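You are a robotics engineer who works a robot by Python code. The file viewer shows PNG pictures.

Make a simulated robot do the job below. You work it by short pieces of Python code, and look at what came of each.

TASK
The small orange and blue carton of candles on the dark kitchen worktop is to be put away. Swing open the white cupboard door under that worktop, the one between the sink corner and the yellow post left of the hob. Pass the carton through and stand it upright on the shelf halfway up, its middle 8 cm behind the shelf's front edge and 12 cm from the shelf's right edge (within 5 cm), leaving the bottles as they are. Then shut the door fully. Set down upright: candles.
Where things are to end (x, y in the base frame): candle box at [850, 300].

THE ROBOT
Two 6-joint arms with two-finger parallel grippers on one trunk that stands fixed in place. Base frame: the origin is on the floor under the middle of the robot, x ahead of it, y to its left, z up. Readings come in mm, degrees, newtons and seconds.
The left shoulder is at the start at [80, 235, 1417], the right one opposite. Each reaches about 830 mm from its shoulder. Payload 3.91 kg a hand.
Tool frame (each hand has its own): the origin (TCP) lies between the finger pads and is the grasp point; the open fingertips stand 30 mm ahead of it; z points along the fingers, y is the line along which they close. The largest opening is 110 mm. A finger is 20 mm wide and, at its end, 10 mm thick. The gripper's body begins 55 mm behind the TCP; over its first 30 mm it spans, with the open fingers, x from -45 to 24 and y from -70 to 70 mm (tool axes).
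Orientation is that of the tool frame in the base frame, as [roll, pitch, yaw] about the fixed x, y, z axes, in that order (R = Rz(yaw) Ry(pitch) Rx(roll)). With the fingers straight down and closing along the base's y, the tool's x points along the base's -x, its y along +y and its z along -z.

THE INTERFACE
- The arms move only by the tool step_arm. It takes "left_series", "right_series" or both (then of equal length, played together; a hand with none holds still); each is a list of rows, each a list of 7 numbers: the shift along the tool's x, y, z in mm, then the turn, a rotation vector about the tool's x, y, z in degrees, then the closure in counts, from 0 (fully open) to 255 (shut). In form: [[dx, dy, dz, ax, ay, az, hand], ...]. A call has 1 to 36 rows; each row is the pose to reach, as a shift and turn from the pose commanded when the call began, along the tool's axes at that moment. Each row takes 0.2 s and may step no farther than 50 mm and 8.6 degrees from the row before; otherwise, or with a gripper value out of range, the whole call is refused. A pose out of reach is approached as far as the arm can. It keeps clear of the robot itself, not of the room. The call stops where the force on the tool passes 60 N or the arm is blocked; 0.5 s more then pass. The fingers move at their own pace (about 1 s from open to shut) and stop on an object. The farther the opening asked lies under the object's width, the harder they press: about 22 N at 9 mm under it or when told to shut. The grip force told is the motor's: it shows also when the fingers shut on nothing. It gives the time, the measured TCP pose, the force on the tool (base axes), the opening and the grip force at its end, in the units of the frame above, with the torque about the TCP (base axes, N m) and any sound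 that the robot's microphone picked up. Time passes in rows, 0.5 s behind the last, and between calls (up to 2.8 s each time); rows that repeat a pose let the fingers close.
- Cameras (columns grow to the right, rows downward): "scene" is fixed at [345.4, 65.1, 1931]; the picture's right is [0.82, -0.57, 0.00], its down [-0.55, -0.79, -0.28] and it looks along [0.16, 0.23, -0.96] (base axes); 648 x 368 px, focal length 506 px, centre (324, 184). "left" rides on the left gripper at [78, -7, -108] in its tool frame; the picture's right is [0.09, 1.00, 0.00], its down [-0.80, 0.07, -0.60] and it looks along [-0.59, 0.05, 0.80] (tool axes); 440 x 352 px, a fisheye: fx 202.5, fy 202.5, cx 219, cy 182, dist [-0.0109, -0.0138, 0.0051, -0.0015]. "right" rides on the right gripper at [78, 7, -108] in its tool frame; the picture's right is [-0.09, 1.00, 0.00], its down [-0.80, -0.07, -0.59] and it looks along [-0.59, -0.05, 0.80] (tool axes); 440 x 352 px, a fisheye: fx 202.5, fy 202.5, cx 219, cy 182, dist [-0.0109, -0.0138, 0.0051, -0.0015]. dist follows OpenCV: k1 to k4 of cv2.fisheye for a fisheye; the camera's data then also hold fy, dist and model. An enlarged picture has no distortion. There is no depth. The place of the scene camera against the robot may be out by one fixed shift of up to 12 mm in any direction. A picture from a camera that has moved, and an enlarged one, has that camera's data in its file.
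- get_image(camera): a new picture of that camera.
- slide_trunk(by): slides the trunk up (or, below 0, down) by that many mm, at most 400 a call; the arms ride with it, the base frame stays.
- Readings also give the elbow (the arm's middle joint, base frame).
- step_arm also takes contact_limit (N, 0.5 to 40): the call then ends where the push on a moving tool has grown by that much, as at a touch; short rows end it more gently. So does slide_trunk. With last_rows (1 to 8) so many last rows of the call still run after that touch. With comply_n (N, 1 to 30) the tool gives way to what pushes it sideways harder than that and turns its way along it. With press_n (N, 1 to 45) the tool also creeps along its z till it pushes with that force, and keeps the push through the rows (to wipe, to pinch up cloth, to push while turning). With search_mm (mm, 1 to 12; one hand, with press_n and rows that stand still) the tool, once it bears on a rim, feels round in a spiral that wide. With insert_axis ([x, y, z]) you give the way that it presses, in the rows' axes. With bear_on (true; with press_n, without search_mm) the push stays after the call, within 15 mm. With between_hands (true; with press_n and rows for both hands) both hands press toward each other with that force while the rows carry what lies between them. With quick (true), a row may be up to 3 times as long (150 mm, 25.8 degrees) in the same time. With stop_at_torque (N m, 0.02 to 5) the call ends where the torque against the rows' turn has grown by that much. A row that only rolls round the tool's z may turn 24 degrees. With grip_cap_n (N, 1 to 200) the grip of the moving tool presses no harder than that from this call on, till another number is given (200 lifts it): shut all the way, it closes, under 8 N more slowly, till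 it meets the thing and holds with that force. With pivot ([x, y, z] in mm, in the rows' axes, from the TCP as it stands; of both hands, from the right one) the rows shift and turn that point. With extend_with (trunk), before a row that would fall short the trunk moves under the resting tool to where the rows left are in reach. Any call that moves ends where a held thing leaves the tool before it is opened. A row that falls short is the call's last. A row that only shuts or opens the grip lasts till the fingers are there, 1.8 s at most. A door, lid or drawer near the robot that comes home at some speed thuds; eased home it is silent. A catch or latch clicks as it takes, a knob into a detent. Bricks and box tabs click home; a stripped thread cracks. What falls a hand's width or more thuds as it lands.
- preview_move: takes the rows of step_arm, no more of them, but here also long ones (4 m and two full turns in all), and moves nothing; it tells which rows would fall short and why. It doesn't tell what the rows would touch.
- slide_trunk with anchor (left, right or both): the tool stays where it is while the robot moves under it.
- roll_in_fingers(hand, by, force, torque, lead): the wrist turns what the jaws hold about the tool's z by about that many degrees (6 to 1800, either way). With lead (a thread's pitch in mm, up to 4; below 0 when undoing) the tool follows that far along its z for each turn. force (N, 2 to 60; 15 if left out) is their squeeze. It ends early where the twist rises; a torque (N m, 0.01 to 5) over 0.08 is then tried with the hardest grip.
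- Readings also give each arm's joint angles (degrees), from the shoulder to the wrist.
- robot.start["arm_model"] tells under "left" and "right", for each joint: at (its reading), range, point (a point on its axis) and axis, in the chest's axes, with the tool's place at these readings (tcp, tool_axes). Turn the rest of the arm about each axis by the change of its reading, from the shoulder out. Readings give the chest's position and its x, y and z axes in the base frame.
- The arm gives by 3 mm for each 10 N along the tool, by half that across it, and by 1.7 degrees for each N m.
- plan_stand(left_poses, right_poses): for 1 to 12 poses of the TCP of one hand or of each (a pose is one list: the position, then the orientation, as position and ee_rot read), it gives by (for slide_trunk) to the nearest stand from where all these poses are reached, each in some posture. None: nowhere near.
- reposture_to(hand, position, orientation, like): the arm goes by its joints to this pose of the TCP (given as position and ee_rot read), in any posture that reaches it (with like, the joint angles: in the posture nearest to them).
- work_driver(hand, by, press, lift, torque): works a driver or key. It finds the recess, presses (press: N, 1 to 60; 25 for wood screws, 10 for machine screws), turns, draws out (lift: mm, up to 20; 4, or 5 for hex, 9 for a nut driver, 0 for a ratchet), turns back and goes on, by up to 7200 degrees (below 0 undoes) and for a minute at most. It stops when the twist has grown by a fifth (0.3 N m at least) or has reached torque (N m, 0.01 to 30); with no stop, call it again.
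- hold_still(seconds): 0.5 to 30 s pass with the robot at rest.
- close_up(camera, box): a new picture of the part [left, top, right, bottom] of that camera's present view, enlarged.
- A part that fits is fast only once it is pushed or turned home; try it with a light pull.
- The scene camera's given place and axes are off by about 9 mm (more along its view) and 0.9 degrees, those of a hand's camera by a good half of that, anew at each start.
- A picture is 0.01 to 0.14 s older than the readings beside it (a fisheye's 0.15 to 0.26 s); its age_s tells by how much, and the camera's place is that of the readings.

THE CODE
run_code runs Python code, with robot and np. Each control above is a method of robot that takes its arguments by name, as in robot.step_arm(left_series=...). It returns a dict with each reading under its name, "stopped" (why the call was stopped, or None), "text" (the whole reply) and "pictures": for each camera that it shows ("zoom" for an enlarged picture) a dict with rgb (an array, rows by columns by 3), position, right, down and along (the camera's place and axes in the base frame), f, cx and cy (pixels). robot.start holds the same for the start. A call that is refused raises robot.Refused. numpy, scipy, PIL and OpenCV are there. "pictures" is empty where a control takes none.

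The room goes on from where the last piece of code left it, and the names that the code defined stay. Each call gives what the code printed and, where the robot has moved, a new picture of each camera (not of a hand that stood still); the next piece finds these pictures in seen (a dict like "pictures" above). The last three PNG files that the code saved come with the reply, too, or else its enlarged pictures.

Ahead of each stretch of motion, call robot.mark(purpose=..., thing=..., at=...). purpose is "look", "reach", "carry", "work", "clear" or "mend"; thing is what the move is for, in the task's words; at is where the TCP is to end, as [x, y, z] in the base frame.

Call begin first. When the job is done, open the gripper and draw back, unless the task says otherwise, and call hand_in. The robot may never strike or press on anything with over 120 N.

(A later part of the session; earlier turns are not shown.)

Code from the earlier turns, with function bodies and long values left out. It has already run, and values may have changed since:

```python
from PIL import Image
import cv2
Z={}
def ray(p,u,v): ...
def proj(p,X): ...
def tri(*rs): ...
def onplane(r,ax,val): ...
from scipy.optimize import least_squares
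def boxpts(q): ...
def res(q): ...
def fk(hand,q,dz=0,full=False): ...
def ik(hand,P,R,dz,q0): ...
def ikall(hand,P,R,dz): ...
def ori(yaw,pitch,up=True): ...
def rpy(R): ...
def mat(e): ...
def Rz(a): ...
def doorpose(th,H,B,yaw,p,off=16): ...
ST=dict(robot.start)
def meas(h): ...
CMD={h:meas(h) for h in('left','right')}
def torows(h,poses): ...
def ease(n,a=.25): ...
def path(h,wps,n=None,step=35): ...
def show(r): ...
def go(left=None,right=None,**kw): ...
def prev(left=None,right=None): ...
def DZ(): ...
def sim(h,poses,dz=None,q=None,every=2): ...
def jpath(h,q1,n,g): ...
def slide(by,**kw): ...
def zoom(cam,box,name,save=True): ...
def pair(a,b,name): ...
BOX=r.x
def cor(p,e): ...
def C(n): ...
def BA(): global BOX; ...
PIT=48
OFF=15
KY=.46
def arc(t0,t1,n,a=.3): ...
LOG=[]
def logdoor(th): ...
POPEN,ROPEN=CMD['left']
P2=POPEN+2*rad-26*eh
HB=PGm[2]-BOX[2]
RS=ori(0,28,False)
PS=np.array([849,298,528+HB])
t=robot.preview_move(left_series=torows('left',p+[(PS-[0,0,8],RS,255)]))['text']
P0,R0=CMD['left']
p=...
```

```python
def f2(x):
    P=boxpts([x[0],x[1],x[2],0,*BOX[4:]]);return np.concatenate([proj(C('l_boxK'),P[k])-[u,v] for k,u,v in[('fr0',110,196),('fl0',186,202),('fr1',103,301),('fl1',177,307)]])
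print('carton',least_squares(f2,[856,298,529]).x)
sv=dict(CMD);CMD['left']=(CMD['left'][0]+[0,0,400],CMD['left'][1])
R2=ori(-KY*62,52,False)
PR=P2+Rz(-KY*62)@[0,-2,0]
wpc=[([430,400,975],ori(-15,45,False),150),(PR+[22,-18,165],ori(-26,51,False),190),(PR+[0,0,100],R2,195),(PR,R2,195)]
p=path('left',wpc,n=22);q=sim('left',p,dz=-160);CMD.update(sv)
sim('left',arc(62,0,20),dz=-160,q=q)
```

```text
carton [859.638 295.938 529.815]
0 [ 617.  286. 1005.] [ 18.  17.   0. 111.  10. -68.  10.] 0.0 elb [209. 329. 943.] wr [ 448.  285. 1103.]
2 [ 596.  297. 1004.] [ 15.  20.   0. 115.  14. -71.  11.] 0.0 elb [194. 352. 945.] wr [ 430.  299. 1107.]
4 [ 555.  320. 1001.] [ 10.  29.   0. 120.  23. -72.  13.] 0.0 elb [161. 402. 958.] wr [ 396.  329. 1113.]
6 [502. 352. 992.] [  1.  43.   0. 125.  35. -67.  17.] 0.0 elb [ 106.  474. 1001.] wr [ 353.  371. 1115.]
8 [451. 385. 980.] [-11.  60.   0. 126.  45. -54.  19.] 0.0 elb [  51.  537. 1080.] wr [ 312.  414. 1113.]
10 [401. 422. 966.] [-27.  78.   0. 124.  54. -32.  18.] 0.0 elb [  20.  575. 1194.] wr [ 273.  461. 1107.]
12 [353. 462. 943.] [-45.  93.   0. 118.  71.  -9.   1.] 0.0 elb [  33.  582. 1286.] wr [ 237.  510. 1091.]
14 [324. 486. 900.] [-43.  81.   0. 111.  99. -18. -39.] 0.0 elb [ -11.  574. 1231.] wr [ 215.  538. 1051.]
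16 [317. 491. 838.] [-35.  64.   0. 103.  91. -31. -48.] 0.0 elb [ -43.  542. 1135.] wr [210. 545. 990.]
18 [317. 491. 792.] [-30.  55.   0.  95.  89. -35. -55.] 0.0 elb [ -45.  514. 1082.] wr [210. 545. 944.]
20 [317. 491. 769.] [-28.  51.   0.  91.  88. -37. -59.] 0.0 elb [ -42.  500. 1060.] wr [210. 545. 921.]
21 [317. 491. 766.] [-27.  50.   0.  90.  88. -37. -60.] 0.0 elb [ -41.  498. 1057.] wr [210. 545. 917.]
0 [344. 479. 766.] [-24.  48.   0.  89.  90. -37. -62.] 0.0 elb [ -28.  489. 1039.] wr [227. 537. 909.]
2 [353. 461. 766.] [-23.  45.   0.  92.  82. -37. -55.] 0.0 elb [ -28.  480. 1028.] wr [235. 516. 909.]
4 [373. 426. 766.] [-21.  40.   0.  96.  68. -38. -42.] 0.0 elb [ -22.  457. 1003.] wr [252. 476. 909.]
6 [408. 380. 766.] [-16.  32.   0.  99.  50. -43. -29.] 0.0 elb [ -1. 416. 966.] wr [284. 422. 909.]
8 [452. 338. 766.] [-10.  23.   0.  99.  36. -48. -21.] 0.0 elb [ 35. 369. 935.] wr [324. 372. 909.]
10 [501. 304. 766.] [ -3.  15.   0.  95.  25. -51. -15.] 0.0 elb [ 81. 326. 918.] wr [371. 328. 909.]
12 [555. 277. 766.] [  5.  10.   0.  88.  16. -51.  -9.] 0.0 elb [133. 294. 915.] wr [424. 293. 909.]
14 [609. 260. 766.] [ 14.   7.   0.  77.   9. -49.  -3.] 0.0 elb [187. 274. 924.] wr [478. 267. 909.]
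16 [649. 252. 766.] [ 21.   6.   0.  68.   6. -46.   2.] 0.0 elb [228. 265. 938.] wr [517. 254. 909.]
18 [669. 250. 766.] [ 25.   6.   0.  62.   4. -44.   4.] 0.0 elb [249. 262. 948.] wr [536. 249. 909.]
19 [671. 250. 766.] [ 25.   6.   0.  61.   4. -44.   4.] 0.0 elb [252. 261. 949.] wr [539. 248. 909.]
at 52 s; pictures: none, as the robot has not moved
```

```python
robot.mark(purpose='reach',thing='white cupboard door',at=POPEN.round().tolist())
r=slide(400)
if r['stopped'] is None:
    wpc=[([430,400,950],ori(-16,47,False),150),(PR+[20,-16,152],ori(-26,52,False),190),(PR+[0,0,100],R2,195),(PR,R2,200)]
    p=path('left',wpc,n=23);sim('left',p,every=2)
    t=robot.preview_move(left_series=torows('left',p))['text'];print(t)
    if 'every row is in reach' in t:
        r=go(p)
        zoom('left',[175,105,285,215],'l_hL');zoom('scene',[130,130,260,230],'s_L')
```

```text
clock: 57.3
left_position: [620.1, 286.9, 1004.3]
left_ee_rot: [180.0, 60.1, 179.6]
left_contact_force: [-0.2, 0.5, -0.2]
left_torque: [0.02, 0.02, -0.02]
left_width: 83.7
left_gripper_force: 0.0
left_joint angles: [17.6, 16.7, 0.0, 110.2, 9.8, -66.8, 10.1]
left_elbow: [210.2, 328.6, 947.8]
right_position: [503.3, -127.1, 987.8]
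right_ee_rot: [179.6, 51.7, -152.3]
right_contact_force: [0.2, 0.7, -0.6]
right_torque: [0.01, 0.0, 0.05]
right_width: 109.9
right_gripper_force: 0.0
right_joint angles: [8.3, -7.9, 0.0, 127.2, 14.2, -88.0, -22.4]
right_elbow: [147.7, -182.9, 915.3]
trunk travel left (down, up): [-752.0, 188.0]
chest position: [5.0, 1.1, 1257.4]
chest axes: [[1.0, 0.0, -0.0034], [0.0, 1.0, -0.0007], [0.0034, 0.0007, 1.0]]
0 [ 618.  288. 1004.] [ 17.  17.   0. 111.  10. -67.  10.] 0.0 elb [207. 332. 945.] wr [ 448.  288. 1101.]
2 [599. 297. 999.] [ 15.  20.   0. 113.  14. -69.  10.] 0.0 elb [194. 350. 946.] wr [ 434.  300. 1102.]
4 [564. 316. 990.] [ 10.  27.   0. 118.  21. -71.  11.] 0.0 elb [164. 389. 954.] wr [ 405.  326. 1103.]
6 [515. 344. 976.] [  3.  38.   0. 122.  32. -69.  13.] 0.0 elb [116. 448. 982.] wr [ 367.  363. 1101.]
8 [467. 375. 962.] [ -7.  50.   0. 123.  43. -60.  13.] 0.0 elb [  65.  505. 1034.] wr [ 330.  402. 1097.]
10 [420. 407. 947.] [-18.  64.   0. 123.  52. -46.  11.] 0.0 elb [  22.  548. 1109.] wr [ 293.  443. 1089.]
12 [371. 447. 934.] [-33.  79.   0. 119.  66. -27.   1.] 0.0 elb [   6.  575. 1208.] wr [ 254.  490. 1083.]
14 [334. 478. 914.] [-43.  84.   0. 114.  90. -17. -26.] 0.0 elb [   1.  577. 1244.] wr [ 224.  527. 1066.]
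16 [317. 491. 858.] [-37.  69.   0. 105.  94. -28. -46.] 0.0 elb [ -38.  553. 1163.] wr [ 210.  545. 1010.]
18 [317. 491. 808.] [-31.  58.   0.  98.  89. -34. -52.] 0.0 elb [ -45.  523. 1098.] wr [210. 545. 960.]
20 [317. 491. 777.] [-28.  52.   0.  92.  88. -36. -58.] 0.0 elb [ -43.  504. 1067.] wr [210. 545. 928.]
22 [317. 491. 766.] [-27.  50.   0.  90.  88. -37. -60.] 0.0 elb [ -41.  498. 1057.] wr [210. 545. 917.]
every row is in reach
clock: 62.2
left_position: [316.8, 491.5, 764.6]
left_ee_rot: [-179.7, 38.4, 151.8]
left_contact_force: [-0.8, -0.5, 0.0]
left_torque: [0.02, 0.03, -0.01]
left_width: 25.2
left_gripper_force: 0.0
left_joint angles: [-27.1, 50.1, 0.0, 89.9, 88.8, -37.1, -60.4]
left_elbow: [-39.7, 497.9, 1057.1]
right_position: [502.5, -127.6, 989.3]
right_ee_rot: [179.7, 51.6, -152.2]
right_contact_force: [0.6, 0.2, 0.2]
right_torque: [0.01, -0.01, 0.0]
right_width: 109.9
right_gripper_force: 0.1
right_joint angles: [8.5, -7.6, 0.0, 126.9, 14.5, -87.9, -22.0]
right_elbow: [151.6, -185.1, 917.1]
left joints allow a turn about the tool's z of: [110.0, -230.0]
trunk travel left (down, up): [-752.0, 188.0]
chest position: [2.2, 2.0, 1256.6]
chest axes: [[1.0, 0.0, -0.0019], [0.0, 1.0, -0.0018], [0.0019, 0.0018, 1.0]]
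at 62 s; pictures: scene, right, left, l_hL.png, s_L.png
```

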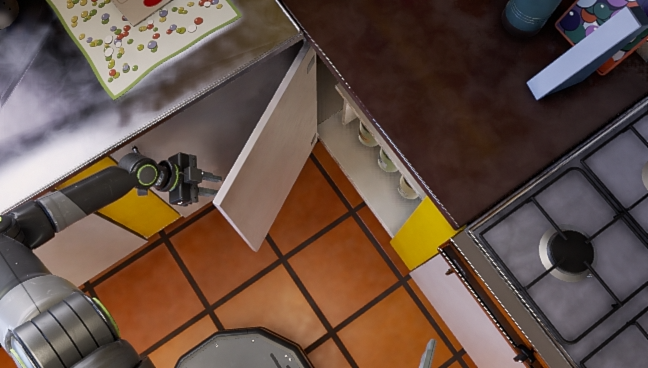

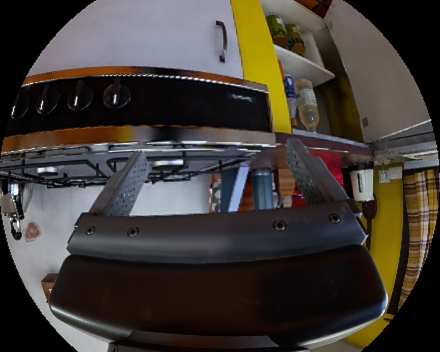

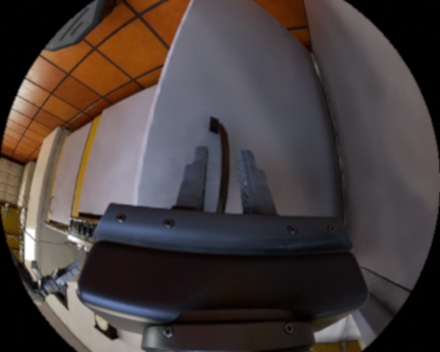

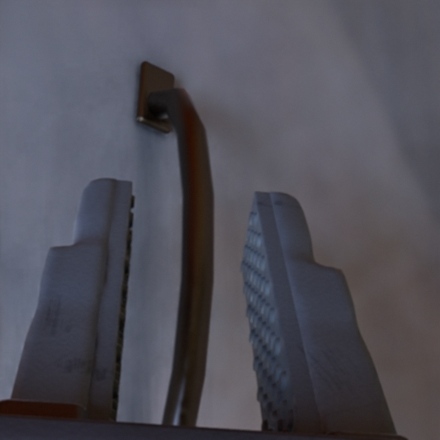

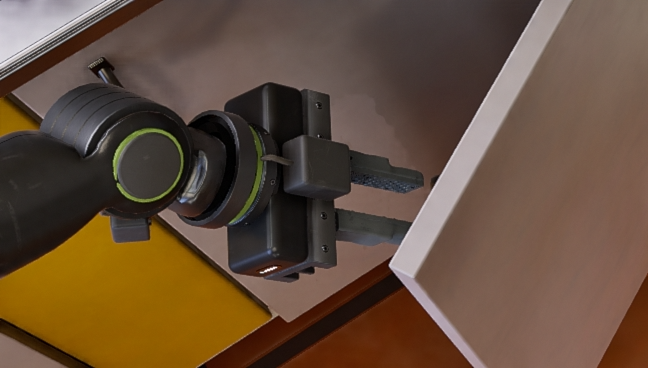

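```python
Q=np.array([b[:2]+0.12*F[:2] for th,b,F in LOG])
rr=least_squares(lambda x:np.r_[(np.linalg.norm(Q-x[:2],axis=1)-x[2])/.8,(x[:2]-[706,636])/4],[705,637,387]);print(rr.x,rr.fun)
H=rr.x[:2];v=np.array([681.3,250])-H;B=np.r_[H+v/np.linalg.norm(v)*rr.x[2],754.5]
a=lambda v:np.degrees(np.arctan2(-v[0],-v[1]));th0=a(Q[-1]-H)-a(v);print(th0,B)
Pg,Rg=doorpose(th0,H,B,-KY*th0,PIT,OFF);print(Pg)
robot.mark(purpose='reach',thing='white cupboard door',at=Pg.round().tolist())
r=go(path('left',[(Pg,Rg,208)],n=4)+[(Pg,Rg,208),(Pg,Rg,255)])
if r['stopped'] is None and 6<ST['left_width']<13 and np.linalg.norm(ST['left_contact_force'])<12:
    robot.mark(purpose='work',thing='white cupboard door',at=doorpose(0,H,B,0,PIT,OFF)[0].round().tolist())
    r=go(arc(th0,3,26));logdoor(3)
    zoom('scene',[355,150,445,215],'s_M')
```

```text
[703.975 638.79  389.676] [-0.247  0.558 -0.998  0.687 -0.506  0.698]
61.85290653230047 [681.287 249.776 754.5  ]
[341.438 480.065 765.647]
clock: 64.6
left_position: [341.3, 480.2, 765.6]
left_ee_rot: [179.8, 42.1, 151.5]
left_contact_force: [1.3, 1.5, 1.0]
left_mean force: [0.56, 0.12, 0.01]
left_torque: [0.13, -0.06, -0.02]
left_width: 8.4
left_gripper_force: 16.7
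left_joint angles: [-23.9, 47.6, 0.0, 88.3, 90.5, -37.0, -63.3]
left_elbow: [-27.0, 490.7, 1040.6]
right_position: [502.5, -127.7, 989.2]
right_ee_rot: [179.7, 51.7, -152.2]
right_contact_force: [0.8, 0.0, 0.0]
right_mean force: [-0.13, 0.05, 0.08]
right_torque: [0.01, 0.01, -0.03]
right_width: 109.9
right_gripper_force: 0.1
right_joint angles: [8.5, -7.6, 0.0, 127.0, 14.5, -87.9, -22.1]
right_elbow: [151.6, -185.1, 917.1]
left joints allow a turn about the tool's z of: [110.0, -230.0]
trunk travel left (down, up): [-752.0, 188.0]
chest position: [2.5, 1.9, 1256.6]
chest axes: [[1.0, -0.0001, -0.0021], [0.0001, 1.0, -0.0017], [0.0021, 0.0017, 1.0]]
clock: 70.0
left_position: [649.7, 250.8, 765.1]
left_ee_rot: [-179.9, 41.7, 178.7]
left_contact_force: [-0.2, 2.6, 0.0]
left_torque: [0.0, -0.06, 0.09]
left_width: 8.4
left_gripper_force: 16.6
left_joint angles: [21.5, 6.2, 0.0, 66.8, 5.3, -45.7, 2.0]
left_elbow: [230.5, 264.9, 942.3]
right_position: [502.6, -127.9, 989.3]
right_ee_rot: [179.7, 51.7, -152.3]
right_contact_force: [0.6, 0.7, 0.1]
right_torque: [0.0, -0.01, -0.03]
right_width: 109.9
right_gripper_force: 0.0
right_joint angles: [8.3, -7.9, 0.0, 127.3, 14.2, -88.1, -22.3]
right_elbow: [151.5, -185.5, 917.6]
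left joints allow a turn about the tool's z of: [170.0, -170.0]
trunk travel left (down, up): [-752.0, 188.0]
chest position: [5.1, 0.8, 1256.9]
chest axes: [[1.0, 0.0, -0.0037], [0.0, 1.0, -0.0009], [0.0037, 0.0009, 1.0]]
bar [659.675 250.547 753.9  ] dev radial 1.0007728117023085 F radial -2.5859695991133034 F tang 0.33579939318256874
at 70 s; pictures: scene, left, s_M.png
```

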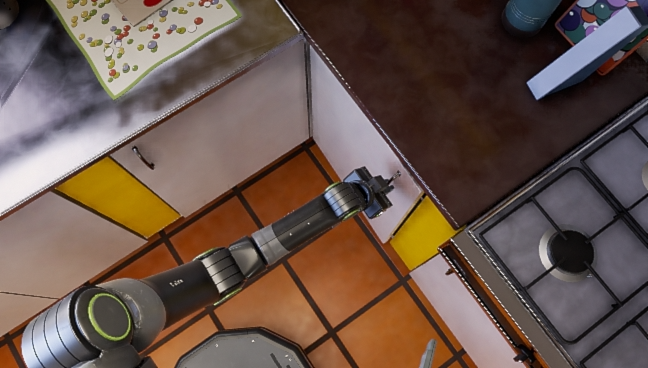

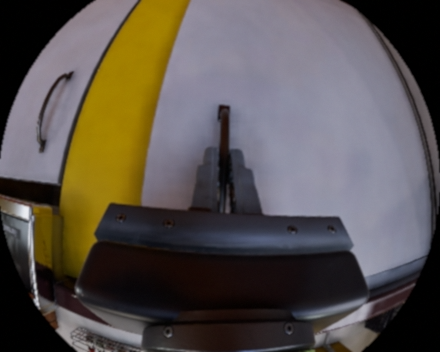

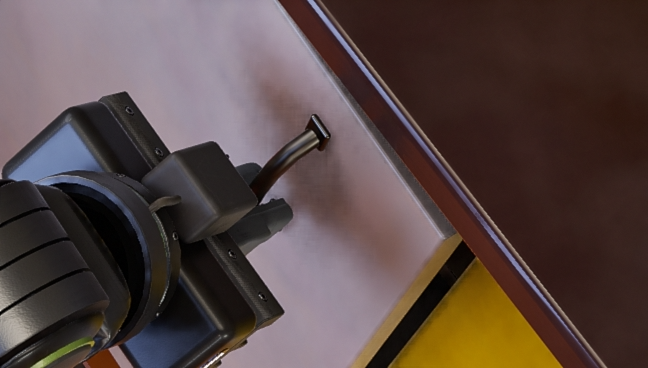

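```python
p=[(*doorpose(t,H,B,-KY*max(t,0),PIT,OFF),255) for t in(2.5,1.9,1.3,.8,.45,.15,-.1,-.35,-.6,-.85,-1.1)]
r=go(p,contact_limit=7)
zoom('scene',[370,145,450,215],'s_N')
```

```text
clock: 72.3
left_position: [668.9, 250.0, 766.3]
left_ee_rot: [180.0, 41.7, 180.0]
left_contact_force: [-0.8, 3.1, -0.4]
left_torque: [0.0, 0.06, 0.01]
left_width: 8.4
left_gripper_force: 16.3
left_joint angles: [25.0, 6.1, 0.0, 61.5, 4.0, -44.1, 4.3]
left_elbow: [254.5, 263.0, 949.7]
right_position: [504.2, -127.5, 989.9]
right_ee_rot: [179.7, 51.7, -152.3]
right_contact_force: [1.2, 0.6, -0.3]
right_torque: [0.01, 0.01, -0.02]
right_width: 109.9
right_gripper_force: 0.1
right_joint angles: [8.4, -7.9, 0.0, 127.2, 14.2, -88.1, -22.3]
right_elbow: [150.3, -184.9, 915.2]
left joints allow a turn about the tool's z of: [170.0, -160.0]
trunk travel left (down, up): [-752.0, 188.0]
chest position: [4.6, 0.6, 1256.9]
chest axes: [[1.0, -0.0001, -0.0032], [0.0001, 1.0, -0.0007], [0.0032, 0.0007, 1.0]]
heard: click
stopped in row 9 (left hand): the force on the tool changed by as much as was asked; the commanded pose now lies on the row's line, as far along as the tool got
at 72 s; pictures: scene, left, s_N.png
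```

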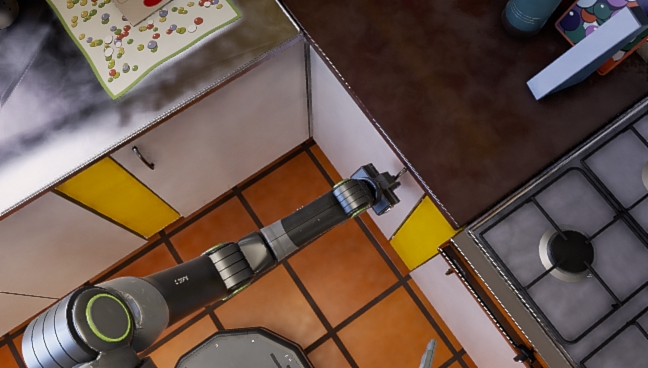

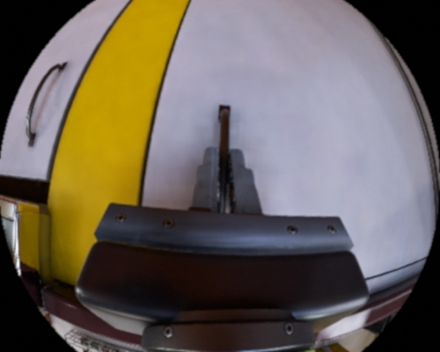

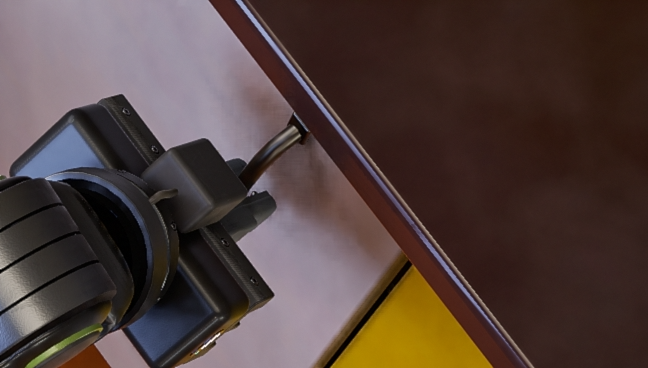

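```python
P0,R0=CMD['left'];PE=P0+[-130,0,50]
robot.mark(purpose='clear',thing='white cupboard door',at=PE.round().tolist())
r=go([(P0,R0,160)],grip_cap_n=200)
if ST['left_width']>30:
    r=go(path('left',[(PE,R0,0)],n=8))
zoom('scene',[370,145,450,215],'s_O',0)
Image.fromarray(np.vstack([Z['s_handle']['rgb'],Z['s_O']['rgb']])).save('cmp.png')
g=lambda n:cv2.cvtColor(Z[n]['rgb'],cv2.COLOR_RGB2GRAY)[140:240,205:290].astype(np.float32)
print(cv2.phaseCorrelate(g('s_handle'),g('s_O')))
```

```text
clock: 73.1
left_position: [669.8, 249.3, 766.0]
left_ee_rot: [-179.6, 41.9, -179.7]
left_contact_force: [-0.6, -0.1, 0.7]
left_mean force: [-0.71, 0.96, 0.22]
left_torque: [-0.02, 0.01, 0.02]
left_width: 41.2
left_gripper_force: 0.1
left_joint angles: [24.9, 6.1, 0.0, 61.6, 4.2, -43.7, 4.3]
left_elbow: [249.4, 262.6, 949.7]
right_position: [504.0, -127.6, 989.8]
right_ee_rot: [179.7, 51.7, -152.3]
right_contact_force: [-0.7, 0.6, -0.4]
right_mean force: [-0.03, -0.12, -0.01]
right_torque: [0.0, -0.03, 0.01]
right_width: 109.9
right_gripper_force: 0.1
right_joint angles: [8.3, -8.0, 0.0, 127.3, 14.2, -88.2, -22.4]
right_elbow: [150.2, -184.0, 914.3]
left joints allow a turn about the tool's z of: [170.0, -160.0]
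trunk travel left (down, up): [-752.0, 188.0]
chest position: [5.2, 1.1, 1257.2]
chest axes: [[1.0, -0.0003, -0.0036], [0.0003, 1.0, -0.0004], [0.0036, 0.0004, 1.0]]
clock: 75.2
left_position: [539.1, 248.3, 816.2]
left_ee_rot: [-179.8, 42.1, -179.9]
left_contact_force: [-0.1, -0.2, 0.2]
left_torque: [-0.02, 0.04, -0.01]
left_width: 107.5
left_gripper_force: 0.0
left_joint angles: [3.7, 3.2, 0.0, 100.1, 2.3, -61.5, 1.7]
left_elbow: [121.0, 255.5, 911.7]
right_position: [504.3, -127.5, 989.7]
right_ee_rot: [179.6, 51.7, -152.3]
right_contact_force: [-0.1, -0.5, 1.0]
right_torque: [-0.02, -0.01, 0.01]
right_width: 109.9
right_gripper_force: 0.0
right_joint angles: [8.4, -7.9, 0.0, 127.1, 14.2, -88.1, -22.3]
right_elbow: [150.2, -185.9, 915.6]
left joints allow a turn about the tool's z of: [170.0, -170.0]
trunk travel left (down, up): [-752.0, 188.0]
chest position: [4.5, 1.2, 1257.3]
chest axes: [[1.0, 0.0, -0.0029], [0.0, 1.0, -0.0004], [0.0029, 0.0004, 1.0]]
((0.0024149140849232253, 0.04509198563776806), 0.9711163276036581)
at 75 s; pictures: scene, left, cmp.png
```

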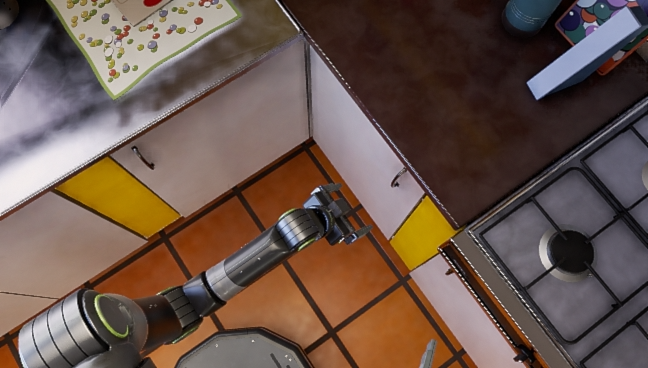

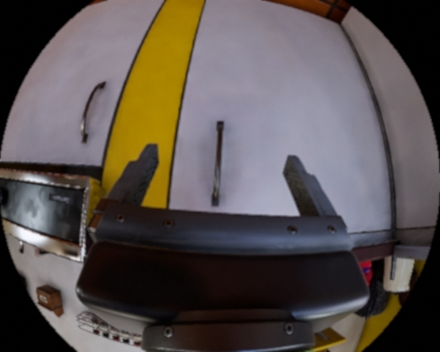

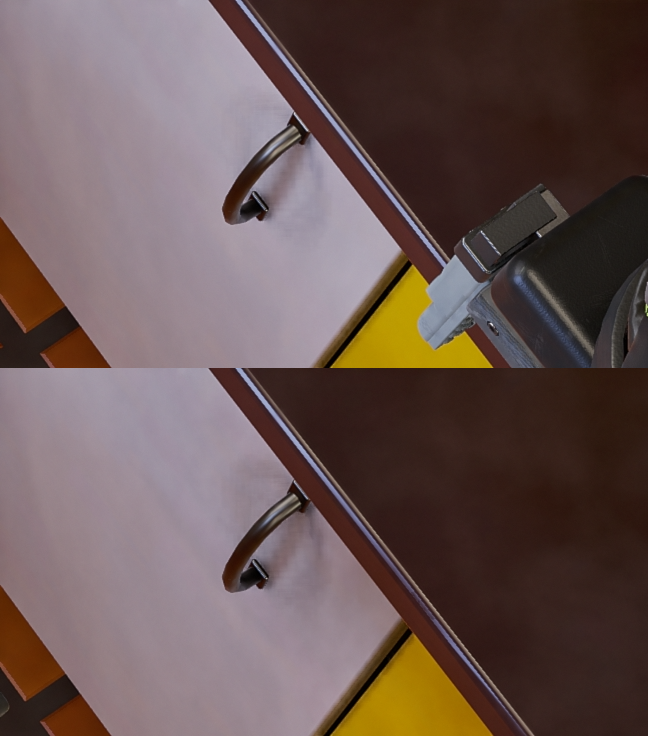

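Request:
hand_in()

```text
Handed in.
```

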